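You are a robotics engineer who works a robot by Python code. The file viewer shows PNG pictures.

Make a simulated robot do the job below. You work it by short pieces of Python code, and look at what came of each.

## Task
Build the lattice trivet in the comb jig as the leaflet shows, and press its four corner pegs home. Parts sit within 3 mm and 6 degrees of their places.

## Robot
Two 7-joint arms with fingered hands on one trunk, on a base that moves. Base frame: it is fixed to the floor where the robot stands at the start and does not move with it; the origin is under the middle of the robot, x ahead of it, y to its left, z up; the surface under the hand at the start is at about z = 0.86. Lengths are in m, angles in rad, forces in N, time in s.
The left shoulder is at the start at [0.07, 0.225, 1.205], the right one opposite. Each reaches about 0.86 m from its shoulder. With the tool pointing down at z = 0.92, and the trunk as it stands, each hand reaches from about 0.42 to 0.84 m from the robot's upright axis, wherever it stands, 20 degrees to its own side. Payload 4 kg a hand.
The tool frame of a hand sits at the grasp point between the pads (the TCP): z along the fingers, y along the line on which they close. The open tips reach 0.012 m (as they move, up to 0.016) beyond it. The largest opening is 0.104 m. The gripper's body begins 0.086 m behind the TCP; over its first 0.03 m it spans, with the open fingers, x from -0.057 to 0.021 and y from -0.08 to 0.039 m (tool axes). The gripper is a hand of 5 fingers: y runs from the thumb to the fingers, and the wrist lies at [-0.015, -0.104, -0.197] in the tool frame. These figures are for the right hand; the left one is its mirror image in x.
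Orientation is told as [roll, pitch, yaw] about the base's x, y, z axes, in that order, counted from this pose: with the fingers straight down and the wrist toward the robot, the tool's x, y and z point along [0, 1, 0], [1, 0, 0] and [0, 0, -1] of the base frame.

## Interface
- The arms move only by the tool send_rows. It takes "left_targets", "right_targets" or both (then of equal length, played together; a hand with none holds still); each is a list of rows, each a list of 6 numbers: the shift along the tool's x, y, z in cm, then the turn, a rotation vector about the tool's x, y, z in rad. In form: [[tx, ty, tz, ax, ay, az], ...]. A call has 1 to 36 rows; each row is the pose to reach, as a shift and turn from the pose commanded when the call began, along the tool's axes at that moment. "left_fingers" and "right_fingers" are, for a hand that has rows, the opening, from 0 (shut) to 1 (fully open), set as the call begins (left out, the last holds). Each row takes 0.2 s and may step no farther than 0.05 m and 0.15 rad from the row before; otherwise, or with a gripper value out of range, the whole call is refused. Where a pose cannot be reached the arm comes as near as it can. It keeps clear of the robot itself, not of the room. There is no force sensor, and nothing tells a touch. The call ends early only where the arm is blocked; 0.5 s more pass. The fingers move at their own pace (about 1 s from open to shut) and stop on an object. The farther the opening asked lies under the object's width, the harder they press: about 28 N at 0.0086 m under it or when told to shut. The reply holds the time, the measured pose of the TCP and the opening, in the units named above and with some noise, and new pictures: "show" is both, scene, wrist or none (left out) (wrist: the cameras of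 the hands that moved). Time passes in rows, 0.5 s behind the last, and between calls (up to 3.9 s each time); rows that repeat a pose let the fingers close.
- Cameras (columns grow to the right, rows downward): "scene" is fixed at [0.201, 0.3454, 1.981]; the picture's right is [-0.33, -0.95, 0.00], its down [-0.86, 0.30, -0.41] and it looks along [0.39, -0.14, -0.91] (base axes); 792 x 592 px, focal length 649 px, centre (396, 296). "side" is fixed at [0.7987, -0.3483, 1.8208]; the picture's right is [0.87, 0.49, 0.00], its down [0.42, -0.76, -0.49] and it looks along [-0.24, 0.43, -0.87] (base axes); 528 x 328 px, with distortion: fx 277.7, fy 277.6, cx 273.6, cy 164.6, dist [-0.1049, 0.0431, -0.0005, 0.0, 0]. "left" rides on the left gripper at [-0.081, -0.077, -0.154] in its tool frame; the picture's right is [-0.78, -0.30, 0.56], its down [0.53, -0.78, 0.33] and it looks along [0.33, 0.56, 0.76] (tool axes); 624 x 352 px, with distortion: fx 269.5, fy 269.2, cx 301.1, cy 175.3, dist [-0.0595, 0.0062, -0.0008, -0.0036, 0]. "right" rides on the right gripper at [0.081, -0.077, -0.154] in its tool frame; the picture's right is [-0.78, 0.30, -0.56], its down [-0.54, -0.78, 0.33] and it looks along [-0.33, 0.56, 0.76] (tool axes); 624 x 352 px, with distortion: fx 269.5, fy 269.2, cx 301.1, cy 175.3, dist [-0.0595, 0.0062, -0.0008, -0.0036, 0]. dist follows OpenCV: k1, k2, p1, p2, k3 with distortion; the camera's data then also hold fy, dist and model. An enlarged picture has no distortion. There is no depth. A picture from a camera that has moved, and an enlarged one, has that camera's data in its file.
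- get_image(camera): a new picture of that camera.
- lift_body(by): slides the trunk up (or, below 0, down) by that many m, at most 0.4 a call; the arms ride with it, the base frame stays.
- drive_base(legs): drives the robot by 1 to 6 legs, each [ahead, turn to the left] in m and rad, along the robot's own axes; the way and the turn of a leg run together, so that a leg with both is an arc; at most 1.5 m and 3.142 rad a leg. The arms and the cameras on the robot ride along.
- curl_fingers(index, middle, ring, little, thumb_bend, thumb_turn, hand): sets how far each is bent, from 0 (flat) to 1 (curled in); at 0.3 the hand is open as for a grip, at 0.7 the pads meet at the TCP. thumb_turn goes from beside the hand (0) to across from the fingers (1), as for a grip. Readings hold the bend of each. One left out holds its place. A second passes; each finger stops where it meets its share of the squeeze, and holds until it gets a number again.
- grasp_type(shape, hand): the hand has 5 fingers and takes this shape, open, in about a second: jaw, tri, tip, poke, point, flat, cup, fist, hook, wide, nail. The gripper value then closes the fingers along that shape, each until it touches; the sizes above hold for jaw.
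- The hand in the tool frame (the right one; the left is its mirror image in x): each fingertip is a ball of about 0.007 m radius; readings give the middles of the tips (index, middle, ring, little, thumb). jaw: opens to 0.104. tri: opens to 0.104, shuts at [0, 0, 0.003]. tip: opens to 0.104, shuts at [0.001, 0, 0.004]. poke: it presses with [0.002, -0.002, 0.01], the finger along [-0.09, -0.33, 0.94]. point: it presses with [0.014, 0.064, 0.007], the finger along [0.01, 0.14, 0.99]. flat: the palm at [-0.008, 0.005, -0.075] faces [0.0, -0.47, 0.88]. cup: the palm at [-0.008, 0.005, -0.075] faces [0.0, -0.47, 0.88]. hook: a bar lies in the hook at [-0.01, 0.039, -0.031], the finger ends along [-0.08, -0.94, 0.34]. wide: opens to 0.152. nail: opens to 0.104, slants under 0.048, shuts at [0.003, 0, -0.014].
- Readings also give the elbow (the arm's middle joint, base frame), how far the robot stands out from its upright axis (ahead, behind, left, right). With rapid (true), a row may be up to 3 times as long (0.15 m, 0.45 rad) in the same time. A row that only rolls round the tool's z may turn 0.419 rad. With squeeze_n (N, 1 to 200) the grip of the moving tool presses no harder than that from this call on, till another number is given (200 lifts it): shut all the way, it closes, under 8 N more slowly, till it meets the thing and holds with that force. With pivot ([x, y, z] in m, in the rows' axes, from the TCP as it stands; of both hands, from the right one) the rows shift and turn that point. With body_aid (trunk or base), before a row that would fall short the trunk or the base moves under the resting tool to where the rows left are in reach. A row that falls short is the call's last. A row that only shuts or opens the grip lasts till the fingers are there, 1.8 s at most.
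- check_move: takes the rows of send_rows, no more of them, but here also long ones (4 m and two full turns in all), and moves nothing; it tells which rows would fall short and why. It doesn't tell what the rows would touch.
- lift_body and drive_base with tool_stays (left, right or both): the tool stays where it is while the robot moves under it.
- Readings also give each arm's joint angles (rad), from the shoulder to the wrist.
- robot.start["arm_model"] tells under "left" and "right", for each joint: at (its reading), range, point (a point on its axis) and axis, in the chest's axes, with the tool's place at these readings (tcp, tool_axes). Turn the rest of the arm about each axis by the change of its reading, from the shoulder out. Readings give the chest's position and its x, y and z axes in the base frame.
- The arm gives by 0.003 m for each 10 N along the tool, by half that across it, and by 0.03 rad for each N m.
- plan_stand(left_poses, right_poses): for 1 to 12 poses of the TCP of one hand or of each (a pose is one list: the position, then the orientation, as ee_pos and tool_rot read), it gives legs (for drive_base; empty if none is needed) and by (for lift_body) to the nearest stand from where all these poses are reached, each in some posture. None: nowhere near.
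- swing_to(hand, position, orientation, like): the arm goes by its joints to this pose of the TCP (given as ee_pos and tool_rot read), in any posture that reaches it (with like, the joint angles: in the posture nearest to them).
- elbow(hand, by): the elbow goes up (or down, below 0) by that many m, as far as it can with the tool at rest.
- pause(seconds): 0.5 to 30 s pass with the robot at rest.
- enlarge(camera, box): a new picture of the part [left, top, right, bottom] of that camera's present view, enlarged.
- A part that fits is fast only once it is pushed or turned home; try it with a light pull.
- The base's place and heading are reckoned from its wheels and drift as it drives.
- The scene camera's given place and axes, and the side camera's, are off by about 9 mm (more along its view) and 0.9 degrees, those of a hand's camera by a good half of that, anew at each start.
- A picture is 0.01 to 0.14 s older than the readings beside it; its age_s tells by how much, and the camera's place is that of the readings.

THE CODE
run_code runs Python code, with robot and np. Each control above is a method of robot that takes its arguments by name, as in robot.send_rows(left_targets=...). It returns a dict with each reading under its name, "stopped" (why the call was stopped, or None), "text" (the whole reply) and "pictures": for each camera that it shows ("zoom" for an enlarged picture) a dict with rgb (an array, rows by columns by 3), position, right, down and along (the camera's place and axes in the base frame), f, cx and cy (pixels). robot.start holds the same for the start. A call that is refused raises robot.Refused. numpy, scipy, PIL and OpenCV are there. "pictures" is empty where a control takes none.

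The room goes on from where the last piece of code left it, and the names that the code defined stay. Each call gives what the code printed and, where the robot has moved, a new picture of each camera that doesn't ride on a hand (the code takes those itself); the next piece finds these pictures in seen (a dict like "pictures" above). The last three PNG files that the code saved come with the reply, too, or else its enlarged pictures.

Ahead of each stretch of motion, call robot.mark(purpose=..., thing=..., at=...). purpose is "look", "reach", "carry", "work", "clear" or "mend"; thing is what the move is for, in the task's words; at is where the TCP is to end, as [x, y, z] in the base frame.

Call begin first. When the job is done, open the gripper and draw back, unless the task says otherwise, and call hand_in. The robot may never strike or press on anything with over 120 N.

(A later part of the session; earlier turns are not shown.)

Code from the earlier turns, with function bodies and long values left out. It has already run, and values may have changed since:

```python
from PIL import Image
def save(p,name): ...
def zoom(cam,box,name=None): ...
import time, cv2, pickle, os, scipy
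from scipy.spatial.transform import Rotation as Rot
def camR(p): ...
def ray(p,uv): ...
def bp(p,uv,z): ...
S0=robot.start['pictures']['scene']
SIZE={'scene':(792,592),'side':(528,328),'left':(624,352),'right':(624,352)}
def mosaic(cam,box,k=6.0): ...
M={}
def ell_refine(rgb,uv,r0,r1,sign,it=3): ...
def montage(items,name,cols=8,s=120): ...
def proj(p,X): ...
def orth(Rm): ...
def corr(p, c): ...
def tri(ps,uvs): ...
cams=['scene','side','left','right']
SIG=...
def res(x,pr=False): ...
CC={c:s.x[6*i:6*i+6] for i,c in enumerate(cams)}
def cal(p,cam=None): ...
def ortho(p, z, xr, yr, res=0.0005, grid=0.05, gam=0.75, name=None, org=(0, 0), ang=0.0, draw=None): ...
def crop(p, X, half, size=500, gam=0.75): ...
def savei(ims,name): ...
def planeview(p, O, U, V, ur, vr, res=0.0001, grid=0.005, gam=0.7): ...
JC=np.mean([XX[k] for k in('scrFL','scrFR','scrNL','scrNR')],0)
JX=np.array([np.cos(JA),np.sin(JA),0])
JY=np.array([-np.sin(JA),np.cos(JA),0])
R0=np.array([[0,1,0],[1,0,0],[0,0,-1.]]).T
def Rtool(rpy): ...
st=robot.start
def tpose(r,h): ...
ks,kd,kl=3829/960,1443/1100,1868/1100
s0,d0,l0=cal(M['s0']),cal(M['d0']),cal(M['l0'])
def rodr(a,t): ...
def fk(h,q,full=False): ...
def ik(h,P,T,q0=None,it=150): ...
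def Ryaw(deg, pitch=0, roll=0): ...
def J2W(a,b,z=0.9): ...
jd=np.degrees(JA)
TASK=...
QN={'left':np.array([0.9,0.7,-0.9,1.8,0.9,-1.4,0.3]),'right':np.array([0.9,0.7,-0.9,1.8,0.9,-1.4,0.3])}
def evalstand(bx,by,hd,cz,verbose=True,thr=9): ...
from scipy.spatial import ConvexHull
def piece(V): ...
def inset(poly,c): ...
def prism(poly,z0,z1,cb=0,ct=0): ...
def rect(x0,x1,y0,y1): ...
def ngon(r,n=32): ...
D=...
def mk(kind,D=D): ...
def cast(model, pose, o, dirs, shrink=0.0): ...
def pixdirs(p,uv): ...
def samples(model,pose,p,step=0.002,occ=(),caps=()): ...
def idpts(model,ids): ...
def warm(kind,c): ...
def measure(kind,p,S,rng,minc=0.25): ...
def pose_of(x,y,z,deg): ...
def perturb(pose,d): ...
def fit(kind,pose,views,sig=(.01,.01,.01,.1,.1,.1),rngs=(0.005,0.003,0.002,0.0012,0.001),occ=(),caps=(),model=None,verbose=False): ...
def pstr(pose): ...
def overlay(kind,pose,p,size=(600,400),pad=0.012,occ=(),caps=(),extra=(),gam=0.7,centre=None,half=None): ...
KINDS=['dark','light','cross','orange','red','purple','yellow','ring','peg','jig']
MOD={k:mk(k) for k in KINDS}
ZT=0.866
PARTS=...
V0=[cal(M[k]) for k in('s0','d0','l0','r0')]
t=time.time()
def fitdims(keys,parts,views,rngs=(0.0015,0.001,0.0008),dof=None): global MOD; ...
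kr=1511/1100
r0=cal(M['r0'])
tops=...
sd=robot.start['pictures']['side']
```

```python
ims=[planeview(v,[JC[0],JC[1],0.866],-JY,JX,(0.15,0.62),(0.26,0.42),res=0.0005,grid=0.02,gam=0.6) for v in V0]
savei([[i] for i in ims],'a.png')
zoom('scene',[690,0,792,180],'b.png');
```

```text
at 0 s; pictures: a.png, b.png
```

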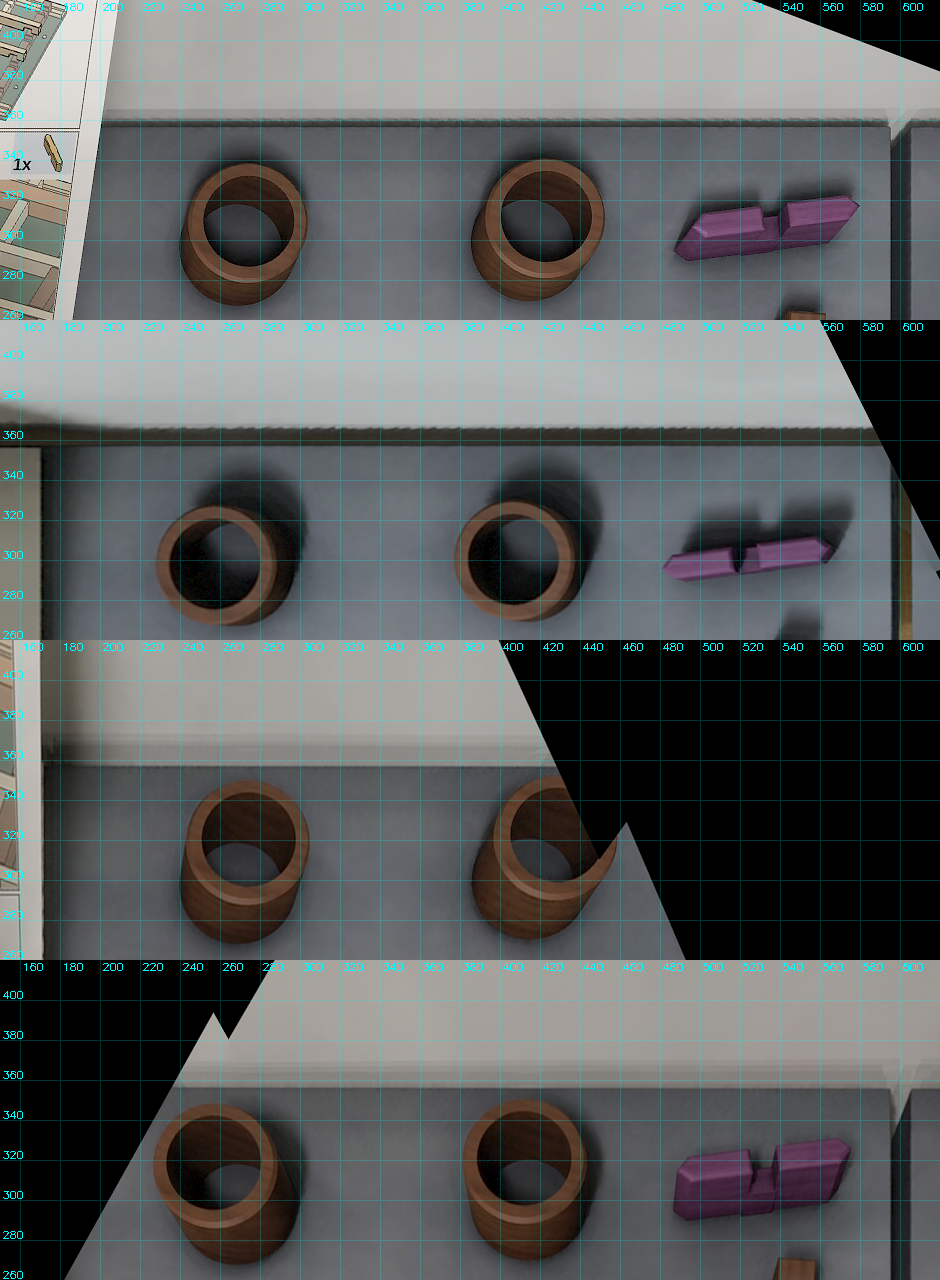

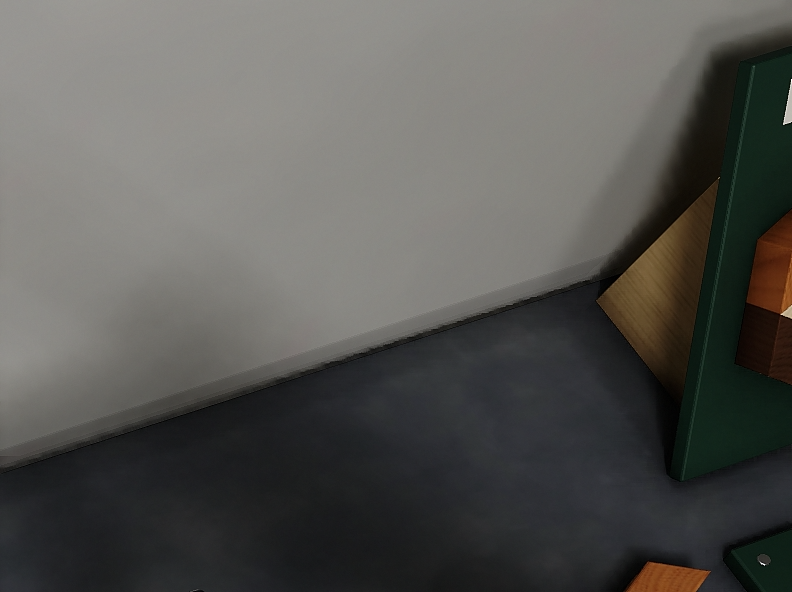

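```python
def torow(cur,tgt):
    P0,T0=cur; P,T=tgt
    return [*(T0.T@(np.array(P)-P0)*100),*Rot.from_matrix(T0.T@T).as_rotvec()]
def chk(h,cur,tgts):
    r=robot.check_move(**{h+'_targets':[[float(v) for v in torow(cur,t)] for t in tgts]}); return r
cur=tpose(st,'left'); bx,by=0.09,0.27
for h in TASK:
    for n,v in TASK[h].items():
        P=np.array(v[0])-[bx,by,0]; yw=v[1]
        if h=='right': P=P*[1,-1,1]; yw=-yw
        T=Ryaw(yw,*v[2:])
        r=chk('left',cur,[(P+[0,0,0.09],T),(P,T)]); print(h,n,'|',r['text'][:300].replace('\n',' '))
```

```text
right darkA | every row is in reach left fingertips at the last pose, as now bent (base frame): [[0.492, 0.231, 0.881], [0.494, 0.248, 0.88], [0.495, 0.265, 0.884], [0.493, 0.28, 0.903], [0.375, 0.244, 0.883]]
right darkB | every row is in reach left fingertips at the last pose, as now bent (base frame): [[0.565, 0.377, 0.881], [0.582, 0.377, 0.88], [0.599, 0.376, 0.884], [0.614, 0.379, 0.903], [0.569, 0.494, 0.883]]
right lightA | every row is in reach left fingertips at the last pose, as now bent (base frame): [[0.742, 0.233, 0.881], [0.743, 0.25, 0.88], [0.745, 0.267, 0.884], [0.742, 0.282, 0.903], [0.625, 0.241, 0.882]]
right cross | every row is in reach left fingertips at the last pose, as now bent (base frame): [[0.606, 0.256, 0.881], [0.608, 0.273, 0.88], [0.609, 0.29, 0.884], [0.607, 0.305, 0.903], [0.489, 0.269, 0.882]]
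right orR | every row is in reach left fingertips at the last pose, as now bent (base frame): [[0.441, 0.307, 0.882], [0.443, 0.324, 0.881], [0.444, 0.341, 0.885], [0.442, 0.356, 0.904], [0.324, 0.32, 0.883]]
right peg | every row is in reach left fingertips at the last pose, as now bent (base frame): [[0.691, 0.34, 0.896], [0.693, 0.357, 0.895], [0.694, 0.374, 0.899], [0.692, 0.389, 0.918], [0.574, 0.353, 0.897]]
right purple | every row is in reach left fingertips at the last pose, as now bent (base frame): [[0.827, 0.404, 0.896], [0.831, 0.42, 0.896], [0.833, 0.437, 0.9], [0.828, 0.453, 0.917], [0.716, 0.425, 0.867]]
right redR2 | every row is in reach left fingertips at the last pose, as now bent (base frame): [[0.374, 0.416, 0.882], [0.391, 0.414, 0.881], [0.408, 0.412, 0.885], [0.423, 0.415, 0.904], [0.384, 0.532, 0.883]]
right ring | every row is in reach left fingertips at the last pose, as now bent (base frame): [[0.825, 0.301, 0.881], [0.826, 0.318, 0.88], [0.827, 0.335, 0.884], [0.824, 0.35, 0.903], [0.708, 0.307, 0.882]]
right pDarkL | every row is in reach left fingertips at the last pose, as now bent (base frame): [[0.438, -0.258, 0.896], [0.455, -0.26, 0.895], [0.472, -0.262, 0.899], [0.487, -0.259, 0.918], [0.45, -0.141, 0.897]]
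right pDarkR | every row is in reach left fingertips at the last pose, as now bent (base frame): [[0.448, -0.038, 0.896], [0.465, -0.04, 0.895], [0.482, -0.042, 0.899], [0.497, -0.039, 0.918], [0.46, 0.078, 0.897]]
right pCrossN | every row is in reach left fingertips at the last pose, as now bent (base frame): [[0.474, -0.097, 0.896], [0.476, -0.081, 0.895], [0.477, -0.064, 0.899], [0.475, -0.049, 0.918], [0.357, -0.086, 0.897]]
right pCrossF | every row is in reach left fingertips at the last pose, as now bent (base frame): [[0.546, -0.101, 0.896], [0.547, -0.084, 0.895], [0.549, -0.067, 0.899], [0.547, -0.052, 0.918], [0.429, -0.089, 0.897]]
right pOrN | every row is in reach left fingertips at the last pose, as now bent (base frame): [[0.4, -0.094, 0.896], [0.402, -0.077, 0.895], [0.403, -0.06, 0.899], [0.401, -0.045, 0.918], [0.283, -0.083, 0.897]]
right pegFL | left hand would fall short: row 1, 2 (row 1: the arm would meet the other arm; short by 0.003 m and 0.0 rad; the last pose is in reach with the trunk moved by 0.05 m; with body_aid the robot looks for a place from which the rows are in reach) left fingertips at the last pose, as now bent (base frame
right pegNL | every row is in reach left fingertips at the last pose, as now bent (base frame): [[0.374, -0.241, 0.896], [0.387, -0.229, 0.895], [0.399, -0.218, 0.899], [0.408, -0.205, 0.918], [0.295, -0.154, 0.897]]
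right pegNR | every row is in reach left fingertips at the last pose, as now bent (base frame): [[0.384, -0.021, 0.896], [0.397, -0.01, 0.895], [0.409, 0.002, 0.899], [0.418, 0.014, 0.918], [0.305, 0.066, 0.897]]
right pRedFL | every row is in reach left fingertips at the last pose, as now bent (base frame): [[0.555, -0.213, 0.896], [0.569, -0.202, 0.895], [0.582, -0.191, 0.899], [0.591, -0.179, 0.918], [0.481, -0.122, 0.897]]
right pRedNR | every row is in reach left fingertips at the last pose, as now bent (base frame): [[0.418, -0.062, 0.896], [0.431, -0.052, 0.895], [0.444, -0.041, 0.899], [0.453, -0.028, 0.918], [0.343, 0.028, 0.897]]
left lightB | every row is in reach left fingertips at the last pose, as now bent (base frame): [[0.597, 0.327, 0.881], [0.614, 0.327, 0.88], [0.631, 0.327, 0.884], [0.646, 0.331, 0.903], [0.597, 0.444, 0.882]]
left orL | every row is in reach left fingertips at the last pose, as now bent (base frame): [[0.584, 0.37, 0.881], [0.601, 0.37, 0.88], [0.618, 0.37, 0.884], [0.633, 0.374, 0.903], [0.584, 0.487, 0.883]]
left redL1 | every row is in reach left fingertips at the last pose, as now bent (base frame): [[0.38, 0.232, 0.882], [0.397, 0.229, 0.881], [0.414, 0.225, 0.885], [0.429, 0.227, 0.903], [0.4, 0.347, 0.883]]
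left redL2 | every row is in reach left fingertips at the last pose, as now bent (base frame): [[0.367, 0.39, 0.882], [0.384, 0.39, 0.881], [0.401, 0.389, 0.885], [0.416, 0.393, 0.904], [0.369, 0.507, 0.883]]
left ringN | every row is in reach left fingertips at the last pose, as now bent (base frame): [[0.41, 0.34, 0.882], [0.423, 0.351, 0.881], [0.435, 0.363, 0.885], [0.444, 0.376, 0.904], [0.331, 0.427, 0.883]]
left yellow | every row is in reach left fingertips at the last pose, as now bent (base frame): [[0.393, -0.204, 0.881], [0.394, -0.187, 0.88], [0.394, -0.169, 0.884], [0.391, -0.155, 0.903], [0.276, -0.202, 0.882]]
left pLight | every row is in reach left fingertips at the last pose, as now bent (base frame): [[0.447, 0.069, 0.896], [0.464, 0.069, 0.895], [0.481, 0.069, 0.899], [0.496, 0.072, 0.918], [0.448, 0.186, 0.897]]
left pOrF | every row is in reach left fingertips at the last pose, as now bent (base frame): [[0.62, 0.093, 0.896], [0.62, 0.11, 0.895], [0.621, 0.127, 0.899], [0.617, 0.142, 0.918], [0.503, 0.094, 0.897]]
left pYel | every row is in reach left fingertips at the last pose, as now bent (base frame): [[0.491, 0.048, 0.896], [0.503, 0.06, 0.895], [0.515, 0.072, 0.899], [0.523, 0.085, 0.918], [0.408, 0.131, 0.897]]
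left pRedNL | every row is in reach left fingertips at the last pose, as now bent (base frame): [[0.416, 0.117, 0.896], [0.428, 0.128, 0.895], [0.44, 0.14, 0.899], [0.448, 0.153, 0.918], [0.333, 0.2, 0.897]]
left pRedFR | every row is in reach left fingertips at the last pose, as now bent (base frame): [[0.566, -0.021, 0.896], [0.578, -0.009, 0.895], [0.59, 0.003, 0.899], [0.598, 0.016, 0.918], [0.484, 0.063, 0.897]]
at 0 s; pictures: scene, side
```

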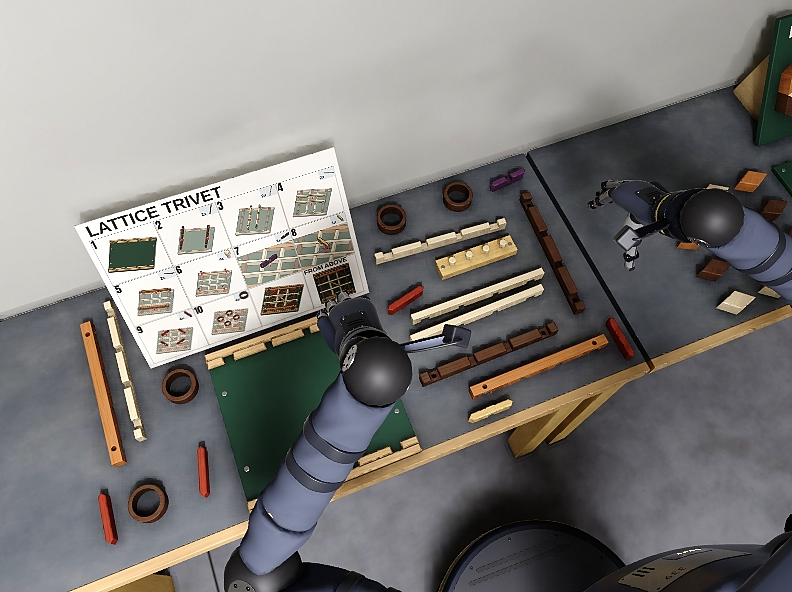

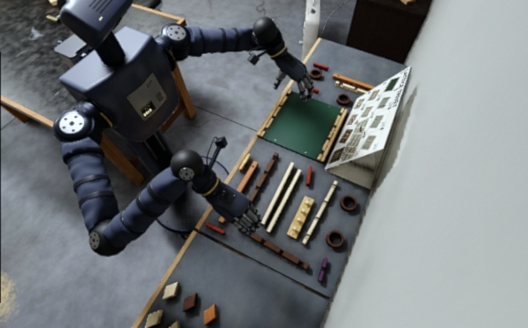

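```python
def brief(r,h=None):
    print('t',r['time'],'stopped',r['stopped'],'base',r.get('robot x, y, heading'),'chest z',r['chest position'][2])
    for k in ([h] if h else ['left','right']):
        print(k,r[k+'_ee_pos'],r[k+'_tool_rot'],'w',r[k+'_gripper_width'],r[k+'_shape'],'q',r[k+'_joint angles'],'elbow',r[k+'_elbow']); print('  tips',r[k+'_fingertips'],'bend',r[k+'_bend'])
robot.mark(purpose='reach',thing='first dark slat (stand before the comb jig)',at=[0.676,0.099,1.098])
a=float(np.arctan2(0.27,0.09))
r=robot.drive_base(legs=[[0,a],[float(np.hypot(0.27,0.09)),0],[0,-a]]); LAST=r
print(r['text'])
```

```text
time: 8.3
left_ee_pos: [0.5988, 0.5357, 1.1323]
left_tool_rot: [-0.001, -0.001, 0.006]
left_gripper_width: 0.1039
left_shape: jaw
left_bend: [0.3, 0.3, 0.3, 0.3, 0.3, 0.97]
left_fingertips: [[-0.0064, 0.0576, 0.0035], [0.0111, 0.0584, 0.0035], [0.0287, 0.0594, -0.0004], [0.043, 0.0576, -0.0189], [0.0005, -0.0588, 0.0023]]
left_joint angles: [1.141, 0.876, -0.574, 2.037, 1.037, -1.857, 0.752]
left_elbow: [0.3547, 0.7434, 1.1273]
right_ee_pos: [0.6657, 0.1015, 1.0985]
right_tool_rot: [0.0, 0.0, 0.003]
right_gripper_width: 0.1035
right_shape: jaw
right_bend: [0.3, 0.3, 0.3, 0.3, 0.3, 0.97]
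right_fingertips: [[0.0052, 0.058, 0.0023], [-0.011, 0.0591, 0.004], [-0.0281, 0.0595, -0.0004], [-0.0432, 0.0573, -0.0187], [-0.0003, -0.0597, 0.0026]]
right_joint angles: [1.271, 0.639, -0.873, 1.831, -2.26, 1.745, -2.279]
right_elbow: [0.4184, -0.1379, 1.1364]
trunk travel left (down, up): [-0.7, 0.24]
robot x, y, heading: [0.0819, 0.2713, 0.004]
stands out: [0.661, 0.27, 0.553, 0.488]
chest position: [0.0816, 0.2708, 1.2057]
chest axes: [[1.0, 0.0039, -0.0001], [-0.0039, 1.0, -0.0005], [0.0001, 0.0005, 1.0]]
at 8 s; pictures: scene, side
```

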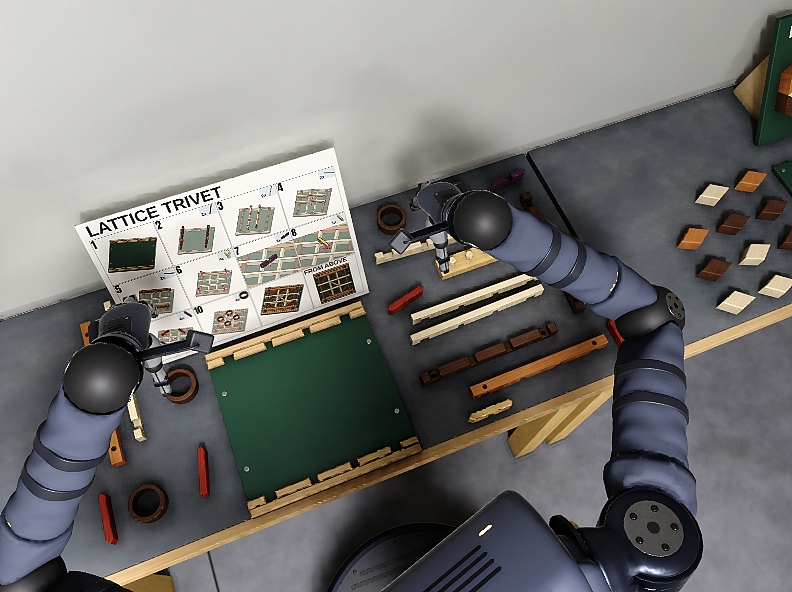

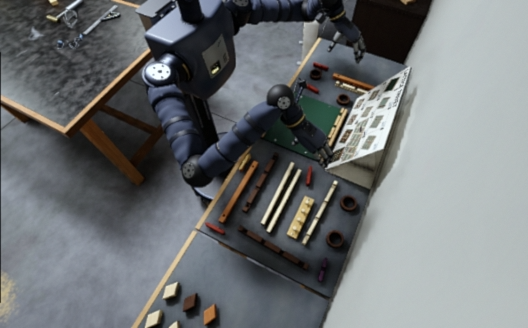

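```python
for i in range(3):
    g=robot.get_image(camera='right'); p=g['pictures']['right']; print(list(g.keys()),g['text'][:200],p['position'],p['along'])
save(p,'b.png')
g=robot.get_image(camera='left'); save(g['pictures']['left'],'a.png'); print(g['pictures']['left']['position'])
M['s1']=mosaic('scene',[190,290,440,530]); M['d1']=mosaic('side',[230,70,380,200])
M['l1']=mosaic('left',[200,0,624,352],k=4); M['r1']=mosaic('right',[0,0,400,352],k=4)
```

```text
['stopped', 'text', 'taken', 'pictures'] taken [0.5888 0.1814 1.2535] [ 0.5569 -0.3313 -0.7616]
['stopped', 'text', 'taken', 'pictures'] taken [0.5888 0.1814 1.2535] [ 0.5569 -0.3313 -0.7616]
['stopped', 'text', 'taken', 'pictures'] taken [0.5888 0.1814 1.2535] [ 0.5569 -0.3313 -0.7616]
[0.5232 0.4544 1.288 ]
at 8 s; pictures: b.png, a.png
```

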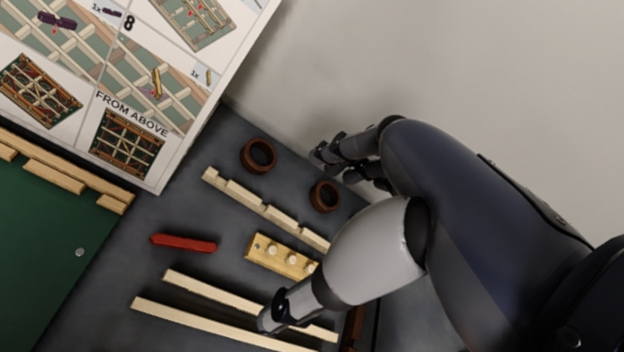

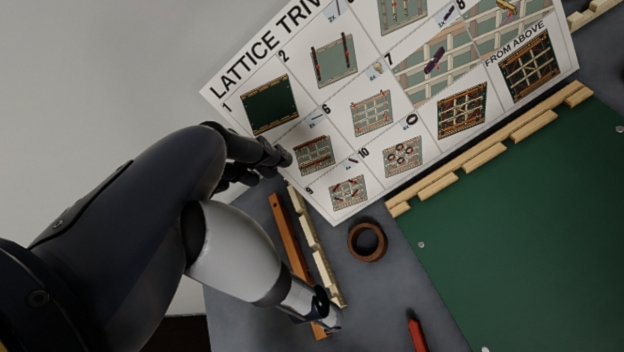

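```python
WW=np.zeros(3)   # start frame -> reckoned frame (x, y, turn about the jig)
PIV=np.array([0.54,0.3,0.])
def applyW(p,W):
    Rz=Rot.from_euler('z',W[2]).as_matrix(); q=dict(p); q['position']=Rz@(p['position']-PIV)+PIV+[W[0],W[1],0]
    for k in('right','down','along'): q[k]=Rz@p[k]
    return q
M['l0']['stand0']=M['r0']['stand0']=True
def cal(p,C=None,W=None,dv=None):
    C=CC if C is None else C; W=WW if W is None else W
    c=C[p['cam']]+(p.get('dv',0) if dv is None else dv); q=corr(p,c)
    return applyW(q,W) if (p['cam'] in('scene','side') or p.get('stand0')) else q
def relpose(p,pose): Rc=camR(p); return Rc@pose[0],Rc@(pose[1]-p['position'])
def link(kind,pose,p,rng,occ=(),caps=(),nmin=25):
    m=measure(kind,p,samples(MOD[kind],pose,p,occ=occ,caps=caps),rng); k=m['ok']
    if k.sum()<nmin: return None
    Rc=camR(p); Rr,tr=relpose(p,pose); X=m['X'][k]
    def f(d):
        q=X@(Rot.from_rotvec(d[3:]).as_matrix()@Rr).T+tr+d[:3]; uv=np.c_[p['cx']+p['f']*q[:,0]/q[:,2],p['cy']+p['f']*q[:,1]/q[:,2]]
        return ((uv-m['m'][k])*m['n'][k]).sum(1)/m['ppm'][k]
    r=f(np.zeros(6)); J=np.array([(f(np.eye(6)[i]*1e-5)-r)/1e-5 for i in range(6)]).T
    c=max(rng/4,0.00025); w=1/(1+(r/c)**2); sg=max(0.0002,c*0.8)*np.sqrt(max(1,w.sum()/12))*(1.5 if p['cam']=='side' else 1)
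    sw=np.sqrt(w)/sg; Q,Rq=np.linalg.qr(J*sw[:,None]); return dict(R=Rr,t=tr,A=Rq,b=Q.T@(r*sw),n=int(k.sum()),inl=float((np.abs(r)<0.0005).mean()))
def linkres(L,p,pose):
    Rr,tr=relpose(p,pose); return L['A']@np.r_[tr-L['t'],Rot.from_matrix(Rr@L['R'].T).as_rotvec()]+L['b']
def handcaps(r,hs=('left','right'),fr=0.011):
    out=[]
    for h in hs:
        P,T=tpose(r,h); s=1 if h=='right' else -1; W=lambda v:P+T@(np.array(v)*[s,1,1]); tips=np.array(r[h+'_fingertips'])*[s,1,1]
        for t,kx in zip(tips[:4],(0.012,-0.008,-0.028,-0.046)):
            kn=np.array([kx,0.025,-0.088]); mid=(t+kn)/2; mid[1]+=0.008+max(0,0.05-t[1])*0.25
            out+=[(W(t),W(mid),fr),(W(mid),W(kn),0.013)]
        th=tips[4]; mid=np.array([0.003,min(th[1],-0.03)-0.005,-0.045])
        out+=[(W(th),W(mid),fr+0.002),(W(mid),W([0,-0.035,-0.095]),0.02),(W([-0.017,0,-0.1]),W([-0.015,-0.104,-0.197]),0.048),(W([-0.015,-0.104,-0.197]),np.array(r[h+'_elbow']),0.058)]
        cam=(W([0.081,-0.077,-0.154]),W([0.03,-0.075,-0.165]),0.026); out.append(cam+(h,))
    return out
def capsfor(p):
    return [c[:3] for c in p.get('caps',[]) if not(len(c)>3 and c[3]==p['cam']) and not (p['cam'] in('left','right') and seg_d(c[0],c[1],p['position'])<c[2]+0.005)]
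def seg_d(a,b,o):
    u=b-a; s=np.clip((o-a)@u/(u@u+1e-12),0,1); return np.linalg.norm(a+s*u-o)
STATIC=[n for n in PARTS if not n.startswith('peg')]
for k in('s1','d1','l1','r1'): M[k]['caps']=handcaps(LAST)
for k in M: M[k]['objs']=list(STATIC)
LINKS={}; START={n:PARTS[n] for n in PARTS}; ZT=0.866
def mklinks(keys,rng):
    for k in keys:
        p=cal(M[k])
        for n in M[k]['objs']:
            L=link(START[n][0],START[n][1],p,rng,caps=capsfor(p),occ=M[k].get('occ',()) if n=='jig' else ())
            if L is not None and (L['inl']>0.5 or rng>0.0015): LINKS[(k,n)]=L
            else: LINKS.pop((k,n),None)
def solveBA(verbose=True):
    global WW,ZT
    hv=sorted({k for k,n in LINKS if M[k]['cam'] in('left','right')}); fv=sorted({k for k,n in LINKS}); ob=STATIC
    x0=np.concatenate([CC[c] for c in cams]+[WW,[ZT]]+[M[k].get('dv',np.zeros(6)) for k in hv]+[np.r_[START[n][1][1],np.arctan2(START[n][1][0][1,0],START[n][1][0][0,0])] for n in ob]); o1=28+6*len(hv)
    bare={k:{a:M[k][a] for a in M[k] if a not in('rgb','caps','objs')} for k in fv}
    def f(x,det=False):
        C={c:x[6*i:6*i+6] for i,c in enumerate(cams)}; W=x[24:27]; dv={k:x[28+6*i:34+6*i] for i,k in enumerate(hv)}
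        ps={n:(rodr([0,0,1],x[o1+4*i+3]),x[o1+4*i:o1+4*i+3]) for i,n in enumerate(ob)}; vs={k:cal(bare[k],C,W,dv.get(k,0)) for k in fv}
        r=[C[c]/SIG[c] for c in cams]+[W/[0.02,0.02,0.03],[(x[27]-0.86)/0.01]]+[dv[k]/([0.0008]*3+[0.0015]*3) for k in hv]
        r.append([(ps[n][1][2]-x[27])/0.0004 for n in ob if n!='jig']); r.append([(x[o1+4*i+3]-x0[o1+4*i+3])/0.05 for i in range(len(ob))])
        for (k,n),L in LINKS.items(): r.append(linkres(L,vs[k],ps[n]))
        return np.concatenate(r)
    x=x0.copy()
    for it in range(3):
        r=f(x)
        if it==0: J=np.array([(f(x+np.eye(len(x))[k]*1e-6)-r)/1e-6 for k in range(len(x))]).T
        x=x-np.linalg.lstsq(J,r,rcond=None)[0]
    for i,c in enumerate(cams): CC[c]=x[6*i:6*i+6]
    WW=x[24:27]; ZT=x[27]
    for i,k in enumerate(hv): M[k]['dv']=x[28+6*i:34+6*i]
    for i,n in enumerate(ob): START[n]=(START[n][0],(rodr([0,0,1],x[o1+4*i+3]),x[o1+4*i:o1+4*i+3]))
    if verbose:
        sd=np.sqrt(np.diag(np.linalg.inv(J.T@J))); r=f(x); print('rms',np.sqrt((r**2).mean()),'W',WW,sd[24:27],'table',ZT,sd[27])
        for i,c in enumerate(cams): print(c,(CC[c][:3]*1000).round(1),np.degrees(CC[c][3:]).round(2),'sd',(sd[6*i:6*i+3]*1000).round(1))
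        for k in hv: print(' ',k,(M[k]['dv']*1000).round(1))
        i=ob.index('jig'); print('jig',pstr(START['jig'][1]),sd[o1+4*i:o1+4*i+4])
mklinks(['s0','d0','l0','r0','s1','d1'],0.001)
for k in('l1','r1'):
    q,info=fit('jig',START['jig'][1],[cal(M[k])],sig=(.01,.01,.002,.002,.002,.03),rngs=(0.012,0.008,0.005,0.003,0.002,0.001),caps=capsfor(cal(M[k]))); print(k,pstr(q),info['n'],info['inl'])
    Image.fromarray(overlay('jig',q,cal(M[k]),(800,600))).save('a.png' if k=='l1' else 'b.png')
```

```text
l1 (0.5380 0.3602 0.8796) yaw 2.49 lengthtilt 0.15 roll -0.03 [493] 0.9837728194726166
r1 (0.5362 0.3593 0.8792) yaw 2.29 lengthtilt -0.03 roll -0.00 [238] 0.957983193277311
at 8 s; pictures: a.png, b.png
```

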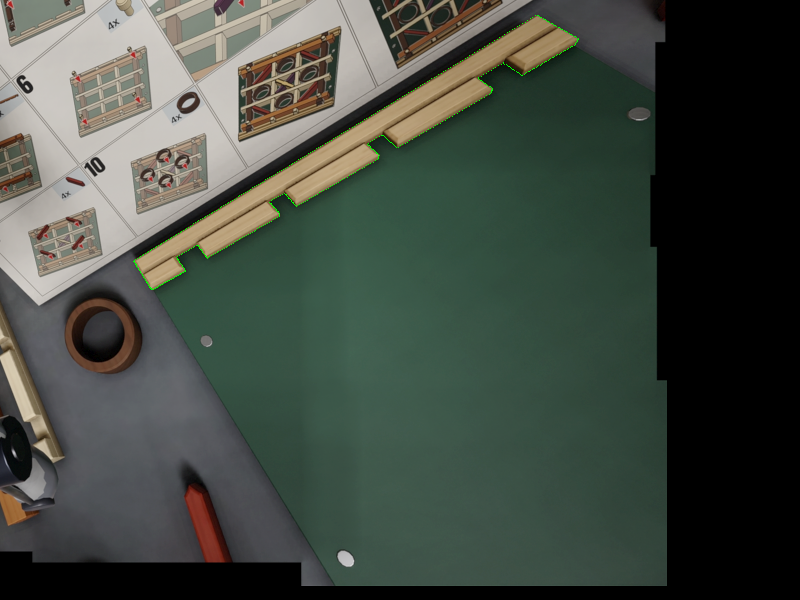

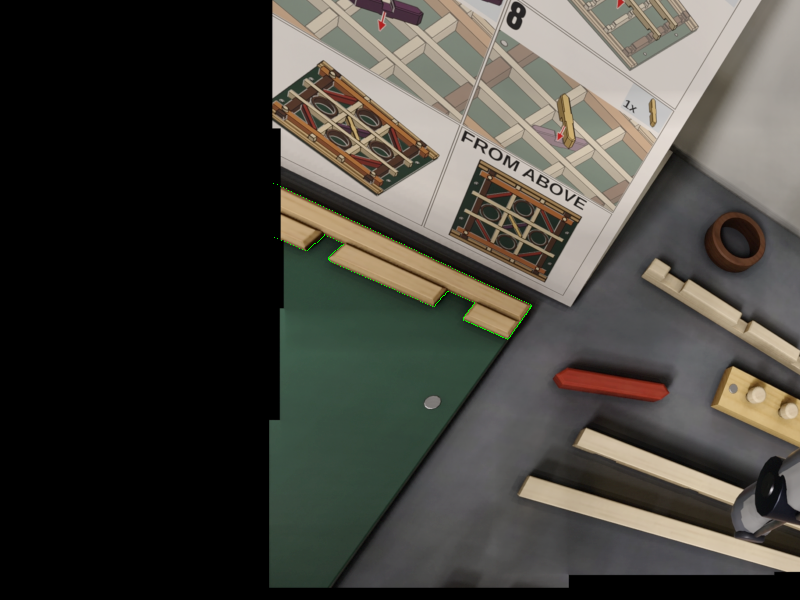

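```python
WW=np.array([-0.005,-0.0013,-0.003])
def shiftW(pose,W):
    Rz=rodr([0,0,1],W[2]); return (Rz@pose[0],Rz@(pose[1]-PIV)+PIV+[W[0],W[1],0])
for n in STATIC: START[n]=(START[n][0],shiftW(START[n][1],WW))
for rng in(0.004,0.002):
    mklinks(['l1','r1'],rng); solveBA(False)
for rng in(0.001,0.001):
    mklinks(list(M),rng); solveBA(False)
solveBA()
print({k:[(n,L['n'],round(L['inl'],2)) for (kk,n),L in LINKS.items() if kk==k] for k in('l1','r1')})
for n in STATIC: print(n,pstr(START[n][1]))
BASE=np.array(LAST['chest position']); RB=np.array(LAST['chest axes']).T
def ikw(h,P,T,q0=None,cz=None):
    B=BASE.copy()
    if cz: B[2]=cz
    return ik(h,RB.T@(np.array(P)-B),RB.T@T,QN[h] if q0 is None else q0)
Pg=START['darkA'][1][1]
for z in(0.95,0.98,1.02):
    q,err,mg,pts=ikw('right',[Pg[0],Pg[1],z],Ryaw(3.1)); print(z,q,err,mg.min(),pts[3]+BASE)
q0=np.array(LAST['right_joint angles']); q1=ikw('right',[Pg[0],Pg[1],0.98],Ryaw(3.1))[0]
for s in np.linspace(0,1,11):
    P,T,pts,_=fk('right',q0+(q1-q0)*s,True); print(round(s,1),RB@P+BASE,'z axis',T[:,2],'cam',RB@(P+T@[0.081,-0.077,-0.154])+BASE)
```

```text
rms 0.5088231189208156 W [-0.0051 -0.0012 -0.0031] [0.0012 0.0009 0.0015] table 0.8660755900105863 0.0029097792090348046
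scene [ 2.2 -4.6 -1.2] [ 0.67  1.03 -0.4 ] sd [2.6 2.4 3.1]
side [ -3.7  -5.8 -10. ] [ 0.   -0.3   0.05] sd [2.9 2.7 2.6]
left [ 0.5 -0.7  0.1] [-0.33  0.31 -0.19] sd [2.3 2.3 3.1]
right [-2.7  0.1  6. ] [-0.06  0.18  0.09] sd [2.4 2.3 3.1]
  l0 [-0.7 -0.4 -0.3 -0.2 -0.2 -0.6]
  l1 [ 0.8  0.3  0.3 -0.2  0.6  0.4]
  r0 [ 0.2  0.3 -0.2 -0.4  0.1 -0. ]
  r1 [-0.3 -0.3  0.3  0.3  0.1  0.1]
jig (0.5372 0.3595 0.8779) yaw 2.41 lengthtilt 0.00 roll 0.00 [0.0026 0.0023 0.0029 0.0033]
{'l1': [('lightA', 80, 0.99), ('lightB', 262, 0.87), ('orL', 282, 0.99), ('redL1', 74, 1.0), ('ringLF', 271, 0.99), ('jig', 484, 1.0)], 'r1': [('lightA', 330, 0.97), ('crossF', 181, 1.0), ('crossN', 288, 1.0), ('redR1', 142, 1.0), ('ringR1', 271, 1.0), ('ringR2', 248, 0.98), ('jig', 237, 0.95)]}
darkA (0.5187 0.0282 0.8656) yaw 3.17 lengthtilt 0.00 roll 0.00
darkB (0.6772 -0.1693 0.8657) yaw 88.73 lengthtilt 0.00 roll 0.00
lightA (0.7671 0.0269 0.8661) yaw -1.15 lengthtilt 0.00 roll 0.00
lightB (0.7034 0.6541 0.8665) yaw 92.74 lengthtilt 0.00 roll 0.00
crossF (0.6328 0.0038 0.8662) yaw 2.41 lengthtilt 0.00 roll 0.00
crossN (0.5980 0.0189 0.8661) yaw 3.95 lengthtilt 0.00 roll 0.00
orR (0.4676 -0.0473 0.8664) yaw 2.98 lengthtilt 0.00 roll 0.00
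orL (0.6735 0.6962 0.8660) yaw 93.22 lengthtilt 0.00 roll 0.00
purple (0.8585 -0.1549 0.8661) yaw 9.57 lengthtilt 0.00 roll 0.00
yellow (0.4203 0.0677 0.8665) yaw 2.67 lengthtilt 0.00 roll 0.00
redR1 (0.6685 0.1362 0.8661) yaw 16.74 lengthtilt 0.00 roll 0.00
redR2 (0.4690 -0.2108 0.8661) yaw 92.53 lengthtilt 0.00 roll 0.00
redL1 (0.4807 0.5597 0.8664) yaw 81.05 lengthtilt 0.00 roll 0.00
redL2 (0.4578 0.7200 0.8662) yaw 91.61 lengthtilt 0.00 roll 0.00
ringR1 (0.8443 0.1036 0.8660) yaw 1.42 lengthtilt 0.00 roll 0.00
ringR2 (0.8528 -0.0418 0.8660) yaw 1.37 lengthtilt 0.00 roll 0.00
ringLF (0.6388 0.5670 0.8656) yaw -0.74 lengthtilt 0.00 roll 0.00
ringLN (0.4600 0.6549 0.8658) yaw 0.13 lengthtilt 0.00 roll 0.00
jig (0.5372 0.3595 0.8779) yaw 2.41 lengthtilt 0.00 roll 0.00
0.95 [ 0.5852  1.1409 -0.7085  2.3911  0.7309 -1.4149  0.9871] 2.37155792358876e-05 0.12218684769154597 [ 0.2466 -0.2488  1.0896]
0.98 [ 0.7087  1.1612 -0.7277  2.4078  0.8312 -1.4636  0.9967] 2.722114194846252e-05 0.10544760069001935 [ 0.2563 -0.2516  1.1064]
1.02 [ 0.9962  1.2135 -0.8875  2.4123  0.9827 -1.4788  1.0373] 2.8581413260045867e-05 0.10094402809015346 [ 0.2674 -0.258   1.1457]
0.0 [0.6663 0.1021 1.1001] z axis [-0.0014  0.0007 -1.    ] cam [0.5892 0.1828 1.2542]
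0.1 [0.6338 0.189  1.1071] z axis [-0.1127  0.5009 -0.8581] cam [0.5774 0.1796 1.2885]
0.2 [0.5898 0.2508 1.1547] z axis [-0.261   0.8621 -0.4344] cam [0.5797 0.1502 1.3159]
0.3 [0.5613 0.2717 1.2268] z axis [-0.2668  0.9529  0.1443] cam [0.5964 0.1066 1.3147]
0.4 [0.5653 0.2523 1.2935] z axis [-0.028   0.7722  0.6347] cam [0.6121 0.0687 1.2766]
0.5 [0.5992 0.2064 1.325 ] z axis [0.3954 0.4384 0.8072] cam [0.607  0.0514 1.215 ]
0.6 [0.6433 0.1527 1.3054] z axis [0.8064 0.1125 0.5806] cam [0.5731 0.0569 1.1567]
0.7 [0.671  0.1059 1.2385] z axis [ 0.9936 -0.0893  0.0698] cam [0.5215 0.0759 1.1247]
0.8 [0.6618 0.0721 1.1445] z axis [ 0.8613 -0.1399 -0.4885] cam [0.4742 0.0952 1.1224]
0.9 [0.6086 0.0486 1.0504] z axis [ 0.4755 -0.0858 -0.8755] cam [0.447  0.1059 1.133 ]
1.0 [0.5188 0.0282 0.98  ] z axis [ 0.      0.0006 -1.    ] cam [0.4375 0.1049 1.134 ]
at 8 s; pictures: none, as the robot has not moved
```

```python
def rpy(T): return [float(v) for v in Rot.from_matrix(T@R0.T).as_euler('xyz')]
CMD={h:tpose(LAST,h) for h in('left','right')}
LOG=[]
Pg=START['darkA'][1][1]; tgt=(np.array([Pg[0],Pg[1],0.97]),Ryaw(3.17))
robot.mark(purpose='reach',thing='first dark slat',at=[float(Pg[0]),float(Pg[1]),0.886])
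r=robot.grasp_type(shape='tri',hand='right'); LAST=r; brief(r,'right')
try:
    r=robot.swing_to(hand='right',position=[float(v) for v in tgt[0]],orientation=rpy(tgt[1]),like=[float(v) for v in ikw('right',*tgt)[0]]); LAST=r; CMD['right']=tgt
    brief(r); print(r['text'][:300])
    save(robot.get_image(camera='right')['pictures']['right'],'a.png')
except robot.Refused as e: print('refused',e)
```

```text
t 9.2 stopped None base [0.0818, 0.2713, 0.006] chest z 1.2057
right [0.6659, 0.1016, 1.0986] [0.0, 0.0, 0.005] w 0.102 tri q [1.271, 0.639, -0.873, 1.831, -2.262, 1.745, -2.279] elbow [0.42, -0.1412, 1.1364]
  tips [[0.0081, 0.0584, 0.0029], [-0.009, 0.0594, 0.0036], [-0.0254, -0.0082, -0.0503], [-0.037, -0.0079, -0.0545], [-0.0003, -0.0597, 0.0026]] bend [0.31, 0.3, 0.92, 0.92, 0.3, 0.97]
t 13.9 stopped None base [0.0818, 0.2713, 0.006] chest z 1.2066
left [0.5986, 0.5356, 1.1323] [-0.001, -0.001, 0.006] w 0.1039 jaw q [1.138, 0.876, -0.574, 2.037, 1.035, -1.855, 0.752] elbow [0.3534, 0.7423, 1.1274]
  tips [[-0.0064, 0.0576, 0.0035], [0.0111, 0.0584, 0.0035], [0.0287, 0.0594, -0.0004], [0.043, 0.0576, -0.0189], [0.0005, -0.0588, 0.0023]] bend [0.3, 0.3, 0.3, 0.3, 0.3, 0.97]
right [0.5177, 0.0282, 0.9702] [0.003, 0.001, 0.055] w 0.102 tri q [0.618, 1.127, -0.661, 2.405, 0.791, -1.477, 0.972] elbow [0.2557, -0.2496, 1.0879]
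  tips [[0.0081, 0.0584, 0.0029], [-0.009, 0.0594, 0.0036], [-0.0256, -0.0072, -0.0545], [-0.0378, -0.0085, -0.0611], [0.0005, -0.0609, 0.0019]] bend [0.31, 0.3, 0.95, 0.96, 0.3, 0.97]
time: 13.9
left_ee_pos: [0.5986, 0.5356, 1.1323]
left_tool_rot: [-0.001, -0.001, 0.006]
left_gripper_width: 0.1039
left_shape: jaw
left_bend: [0.3, 0.3, 0.3, 0.3, 0.3, 0.97]
left_fingertips: [[-0.0064, 0.0576, 0.0035], [0.0111, 0.0584, 0.0035], [0.0287, 0.0594, -0.0004], [0.043, 0.0576, -0.0189], [0
at 14 s; pictures: scene, side, a.png
```

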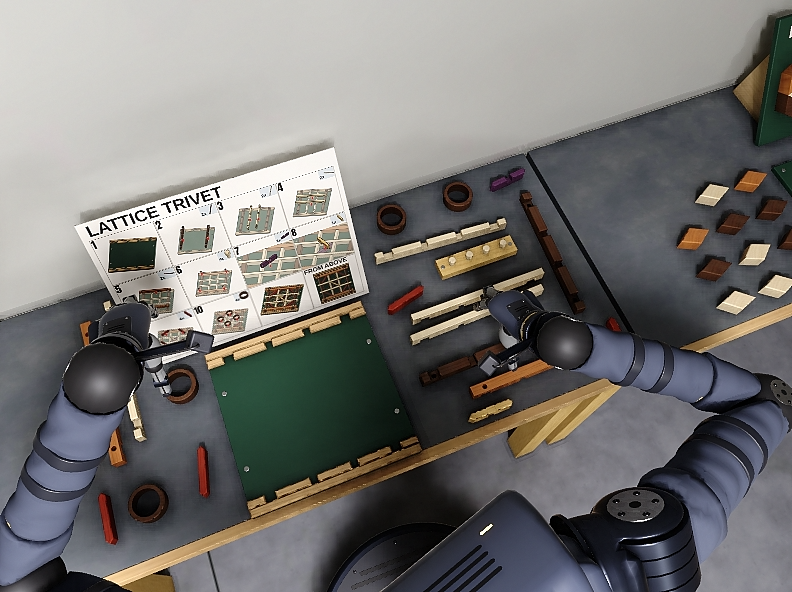

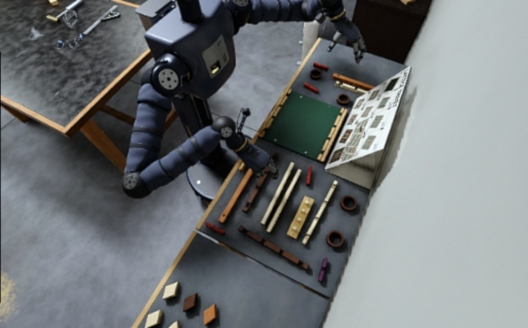

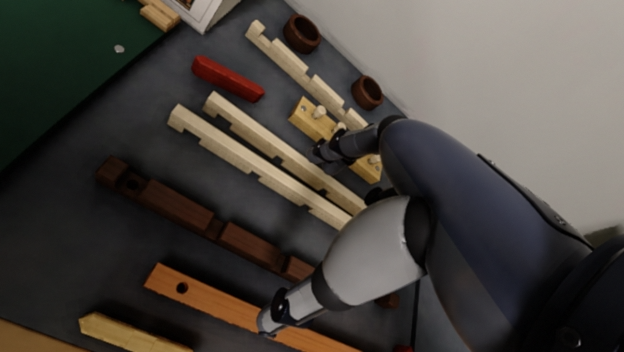

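```python
from scipy.spatial.transform import Slerp
def plan(cur,wps,acc=0.014,wmax=0.135,v0=0.004):
    # wps: (P, T, speed in m per row on the way to it, corner radius). Returns poses, one a row.
    pts=[cur[0]]+[np.array(w[0],float) for w in wps]; Ts=[cur[1]]+[w[1] for w in wps]
    seg=[max(np.linalg.norm(pts[i+1]-pts[i]),Rot.from_matrix(Ts[i].T@Ts[i+1]).magnitude()*0.1,1e-5) for i in range(len(wps))]; S=np.r_[0,np.cumsum(seg)]
    s=np.linspace(0,S[-1],1500); rv=np.array([Rot.from_matrix(T@Ts[0].T).as_rotvec() for T in Ts]); Y=np.c_[np.array(pts),rv]
    def lin(s): return np.array([np.interp(s,S,Y[:,k]) for k in range(6)]).T
    Q=lin(s); V=np.array([w[2] for w in wps])[np.clip(np.searchsorted(S,s)-1,0,len(wps)-1)]
    for i in range(1,len(wps)):
        rad=wps[i-1][3] if len(wps[i-1])>3 else 0.03; a=min(rad,seg[i-1]*0.5 if i>1 else seg[0]*0.8); b=min(rad,seg[i]*0.5 if i<len(wps)-1 else seg[i]*0.8)
        if rad<=0: continue
        m=(s>=S[i]-a)&(s<=S[i]+b); u=((s[m]-(S[i]-a))/(a+b))[:,None]; A,B=lin([S[i]-a,S[i]+b]); Q[m]=(1-u)**2*A+2*u*(1-u)*Y[i]+u**2*B
    dp=np.linalg.norm(np.diff(Q[:,:3],axis=0),axis=1); Rq=Rot.from_rotvec(Q[:,3:]); dr=(Rq[1:]*Rq[:-1].inv()).magnitude()
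    ds=np.maximum(np.maximum(dp,dr*0.045/wmax),1e-9); v=np.r_[V[0],np.minimum(V[1:]*ds/np.maximum(dp,1e-12),0.045)]; v[0]=v0; v[-1]=min(v0,V[-1])
    for i in range(1,len(v)): v[i]=min(v[i],np.sqrt(v[i-1]**2+2*acc*ds[i-1]))
    for i in range(len(v)-2,-1,-1): v[i]=min(v[i],np.sqrt(v[i+1]**2+2*acc*ds[i]))
    t=np.r_[0,np.cumsum(ds/((v[1:]+v[:-1])/2))]; n=max(1,int(np.ceil(t[-1]))); tt=np.arange(1,n+1)*t[-1]/n
    Z=np.array([np.interp(tt,t,Q[:,k]) for k in range(6)]).T
    return [(z[:3],Rot.from_rotvec(z[3:]).as_matrix()@Ts[0]) for z in Z]
def play(paths,fingers={},**kw):
    global LAST
    n=max(len(p) for p in paths.values()); paths={h:list(p)+[p[-1]]*(n-len(p)) for h,p in paths.items()}
    assert n<=36, n
    args={}
    for h,p in paths.items():
        args[h+'_targets']=[[float(v) for v in torow(CMD[h],t)] for t in p]
        if fingers.get(h) is not None: args[h+'_fingers']=float(fingers[h])
    r=robot.send_rows(**args,**kw); LAST=r
    for h,p in paths.items():
        CMD[h]=p[-1]; P,T=tpose(r,h); e=(P-p[-1][0])*1000; er=Rot.from_matrix(T@p[-1][1].T).as_rotvec()*1000
        print('%s %d rows t=%.1f at %s err mm %s mrad %s w %.4f chest %.3f'%(h,n,r['time'],P,e.round(1),er.round(0),r[h+'_gripper_width'],r['chest position'][2]))
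        LOG.append((r['time'],h,p[-1],(P,T),r[h+'_joint angles']))
    if r['stopped'] or not r['text'].startswith('time'): print('!!',r['stopped'],r['text'][:400])
    return r
def go(h,wps,fingers=None,pre=0,**kw):
    return play({h:[CMD[h]]*pre+plan(CMD[h],wps)},{h:fingers},**kw)
def grip(h,val,**kw): return play({h:[CMD[h]]},{h:val},**kw)
def mark(purpose,thing,at): robot.mark(purpose=purpose,thing=thing,at=[round(float(v),4) for v in at])
def addview(key,cam,box,objs,k=4,occ=()):
    M[key]=mosaic(cam,box,k); M[key]['caps']=handcaps(LAST); M[key]['objs']=list(objs); M[key]['occ']=occ
    for rng in(0.004,0.002,0.001): mklinks([key],rng); solveBA(rng==0.001)
    print([(n,L['n'],round(L['inl'],2)) for (kk,n),L in LINKS.items() if kk==key])
addview('r2','right',[60,0,420,352],STATIC)
print(pstr(START['darkA'][1]))
p,Rm=tpose(LAST,'right'); ims=[]
for cam,box in(('scene',[450,270,582,369]),('side',[225,135,313,190])):
    z=zoom(cam,box); z['cam']=cam; q=cal(z); im=(255*(q['rgb']/255.)**0.55).astype(np.uint8)
    for t in np.array(LAST['right_fingertips'])[[0,1,4]]:
        Xw=CMD['right'][0]+Rm@t; uv=proj(q,Xw); cv2.circle(im,(int(uv[0]),int(uv[1])),int(0.007*q['f']/((Xw-q['position'])@q['along'])),(255,0,0),1)
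    Image.fromarray(im).save('a.png' if cam=='scene' else 'b.png')
```

```text
rms 0.5232458772970519 W [-0.0054 -0.0014 -0.0035] [0.0011 0.0008 0.0013] table 0.8658299730866239 0.0029067155572436087
scene [ 2.4 -4.4 -0.8] [ 0.68  1.02 -0.41] sd [2.6 2.4 3.1]
side [-3.5 -5.7 -9.8] [-0.   -0.31  0.03] sd [2.8 2.7 2.6]
left [ 0.9 -0.7  0.2] [-0.33  0.31 -0.2 ] sd [2.3 2.3 3.1]
right [-2.3 -0.3  5.9] [-0.06  0.15  0.07] sd [2.4 2.2 3. ]
  l0 [-0.8 -0.4 -0.2 -0.3 -0.4 -0.8]
  l1 [ 0.9  0.4  0.2 -0.1  0.7  0.5]
  r0 [-0.2  0.7  0.2 -0.1  0.6  0.1]
  r1 [-0.5  0.3  0.6 -0.1  0.5  0.2]
  r2 [ 0.6 -0.9 -0.8  0.1 -0.9 -0.3]
jig (0.5370 0.3591 0.8776) yaw 2.40 lengthtilt 0.00 roll 0.00 [0.0026 0.0023 0.0029 0.0029]
[('darkA', 309, 1.0), ('lightA', 301, 0.99), ('crossF', 271, 0.98), ('crossN', 311, 1.0), ('orR', 166, 1.0), ('yellow', 185, 0.98), ('redR1', 144, 1.0), ('ringR1', 275, 1.0), ('ringR2', 275, 0.99), ('jig', 102, 0.99)]
(0.5186 0.0279 0.8654) yaw 3.17 lengthtilt 0.00 roll 0.00
at 14 s; pictures: a.png, b.png
```

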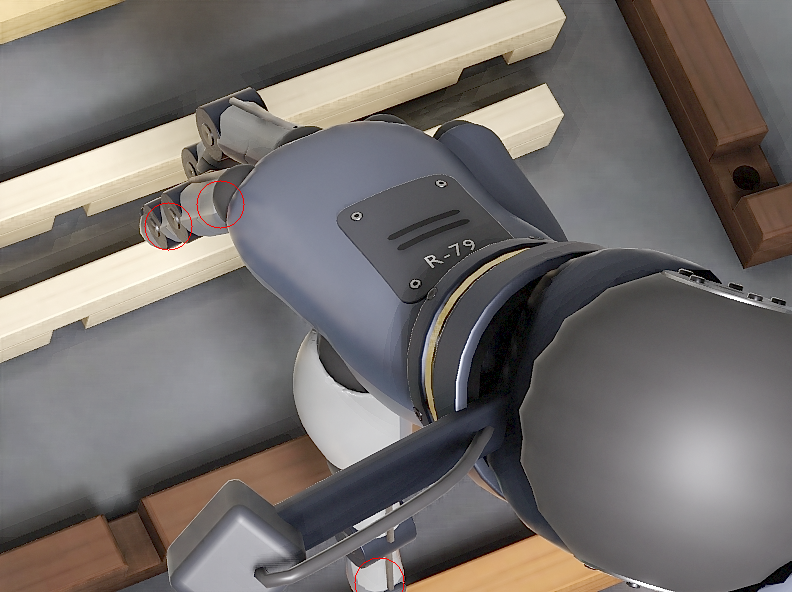

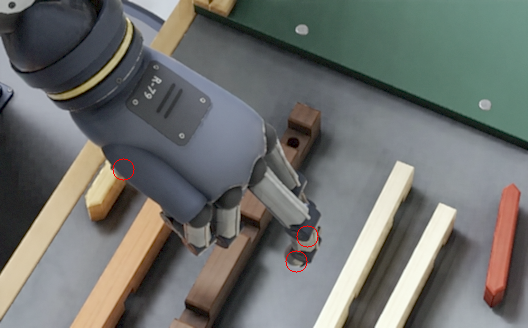

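```python
UP=np.array([0,0,1.])
def yawof(pose): return np.degrees(np.arctan2(pose[0][1,0],pose[0][0,0]))
ps=START['darkA'][1]; G=(ps[1]*[1,1,0]+UP*(ZT+0.0195),Ryaw(yawof(ps)))
go('right',[(G[0]+UP*0.03,G[1],0.025,0),(G[0],G[1],0.012)],fingers=0.34)
print(LAST['right_fingertips'])
grip('right',0.0,squeeze_n=20); print(LAST['right_fingertips'],LAST['right_bend'])
def snap(cam,X,half,k=6):
    # enlarged picture(s) round the 3D points X
    if cam in('scene','side'): p0=dict(robot.start['pictures'][cam])
    else: p0=dict(robot.get_image(camera=cam)['pictures'][cam])
    p0['cam']=cam; q=cal(p0); X=np.atleast_2d(X); X=np.vstack([X+d for d in np.vstack([np.eye(3),-np.eye(3)])*half]); Q=(X-q['position'])@camR(q).T; Q=Q[Q[:,2]>0.03]
    n=Q[:,:2]/Q[:,2:]; n=np.clip(n,-1.4,1.4)
    if 'dist' in p0: r2=(n**2).sum(1,keepdims=True); n=n*(1+p0['dist'][0]*r2+p0['dist'][1]*r2*r2)
    uv=n*p0['f']+[p0['cx'],p0['cy']]; W,H=SIZE[cam]; lo=np.clip(uv.min(0),0,[W,H]); hi=np.clip(uv.max(0),0,[W,H])
    c=(lo+hi)/2; hs=np.maximum((hi-lo)/2,np.array([W,H])/k/2); lo=np.clip(c-hs,0,[W,H]); hi=np.clip(c+hs,0,[W,H])
    m=mosaic(cam,[lo[0],lo[1],hi[0],hi[1]],k); m['caps']=handcaps(LAST); return m
def verts(kind,pose): return np.vstack([q['V'] for q in MOD[kind]['P']])@pose[0].T+pose[1]
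vs=[cal(snap(c,verts('dark',ps),0.012,k)) for c,k in(('scene',6),('side',6),('right',3))]
def fitv(kind,pose,vs,**kw):
    # fit with each view's own hand masks
    global samples
    s0_=samples
    def s1_(model,pose,p,step=0.002,occ=(),caps=()): return s0_(model,pose,p,step,occ,capsfor(p))
    samples=s1_
    try: return fit(kind,pose,vs,**kw)
    finally: samples=s0_
q,info=fitv('dark',ps,vs,rngs=(0.008,0.005,0.003,0.002,0.001,0.001)); print(pstr(q),info['n'],info['inl'],info['sd'])
savei([[overlay('dark',q,v,(1000,400),caps=capsfor(v))] for v in vs],'a.png')
```

```text
right 6 rows t=15.6 at [0.5191 0.0281 0.8854] err mm [0.5 0.2 0.1] mrad [1. 1. 2.] w 0.0357 chest 1.207
[[0.0096, 0.0227, 0.0035], [-0.0088, 0.0234, 0.0024], [-0.0244, -0.0066, -0.0564], [-0.0357, -0.0079, -0.0613], [0.0, -0.0245, 0.0025]]
right 1 rows t=16.9 at [0.519  0.0283 0.8852] err mm [ 0.4  0.4 -0.1] mrad [1. 1. 2.] w 0.0143 chest 1.206
[[0.0083, 0.0126, 0.0049], [-0.0078, 0.0133, 0.0044], [-0.0239, -0.0066, -0.0567], [-0.0356, -0.0078, -0.0637], [0.0011, -0.0152, 0.0033]] [0.65, 0.66, 0.96, 0.97, 0.64, 1.0]
(0.5167 0.0288 0.8635) yaw 2.82 lengthtilt 0.17 roll 2.28 [153, 327, 217] 0.7833572453371592 [0.0001 0.0001 0.0001 0.0013 0.0041 0.0004]
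at 17 s; pictures: scene, side, a.png
```

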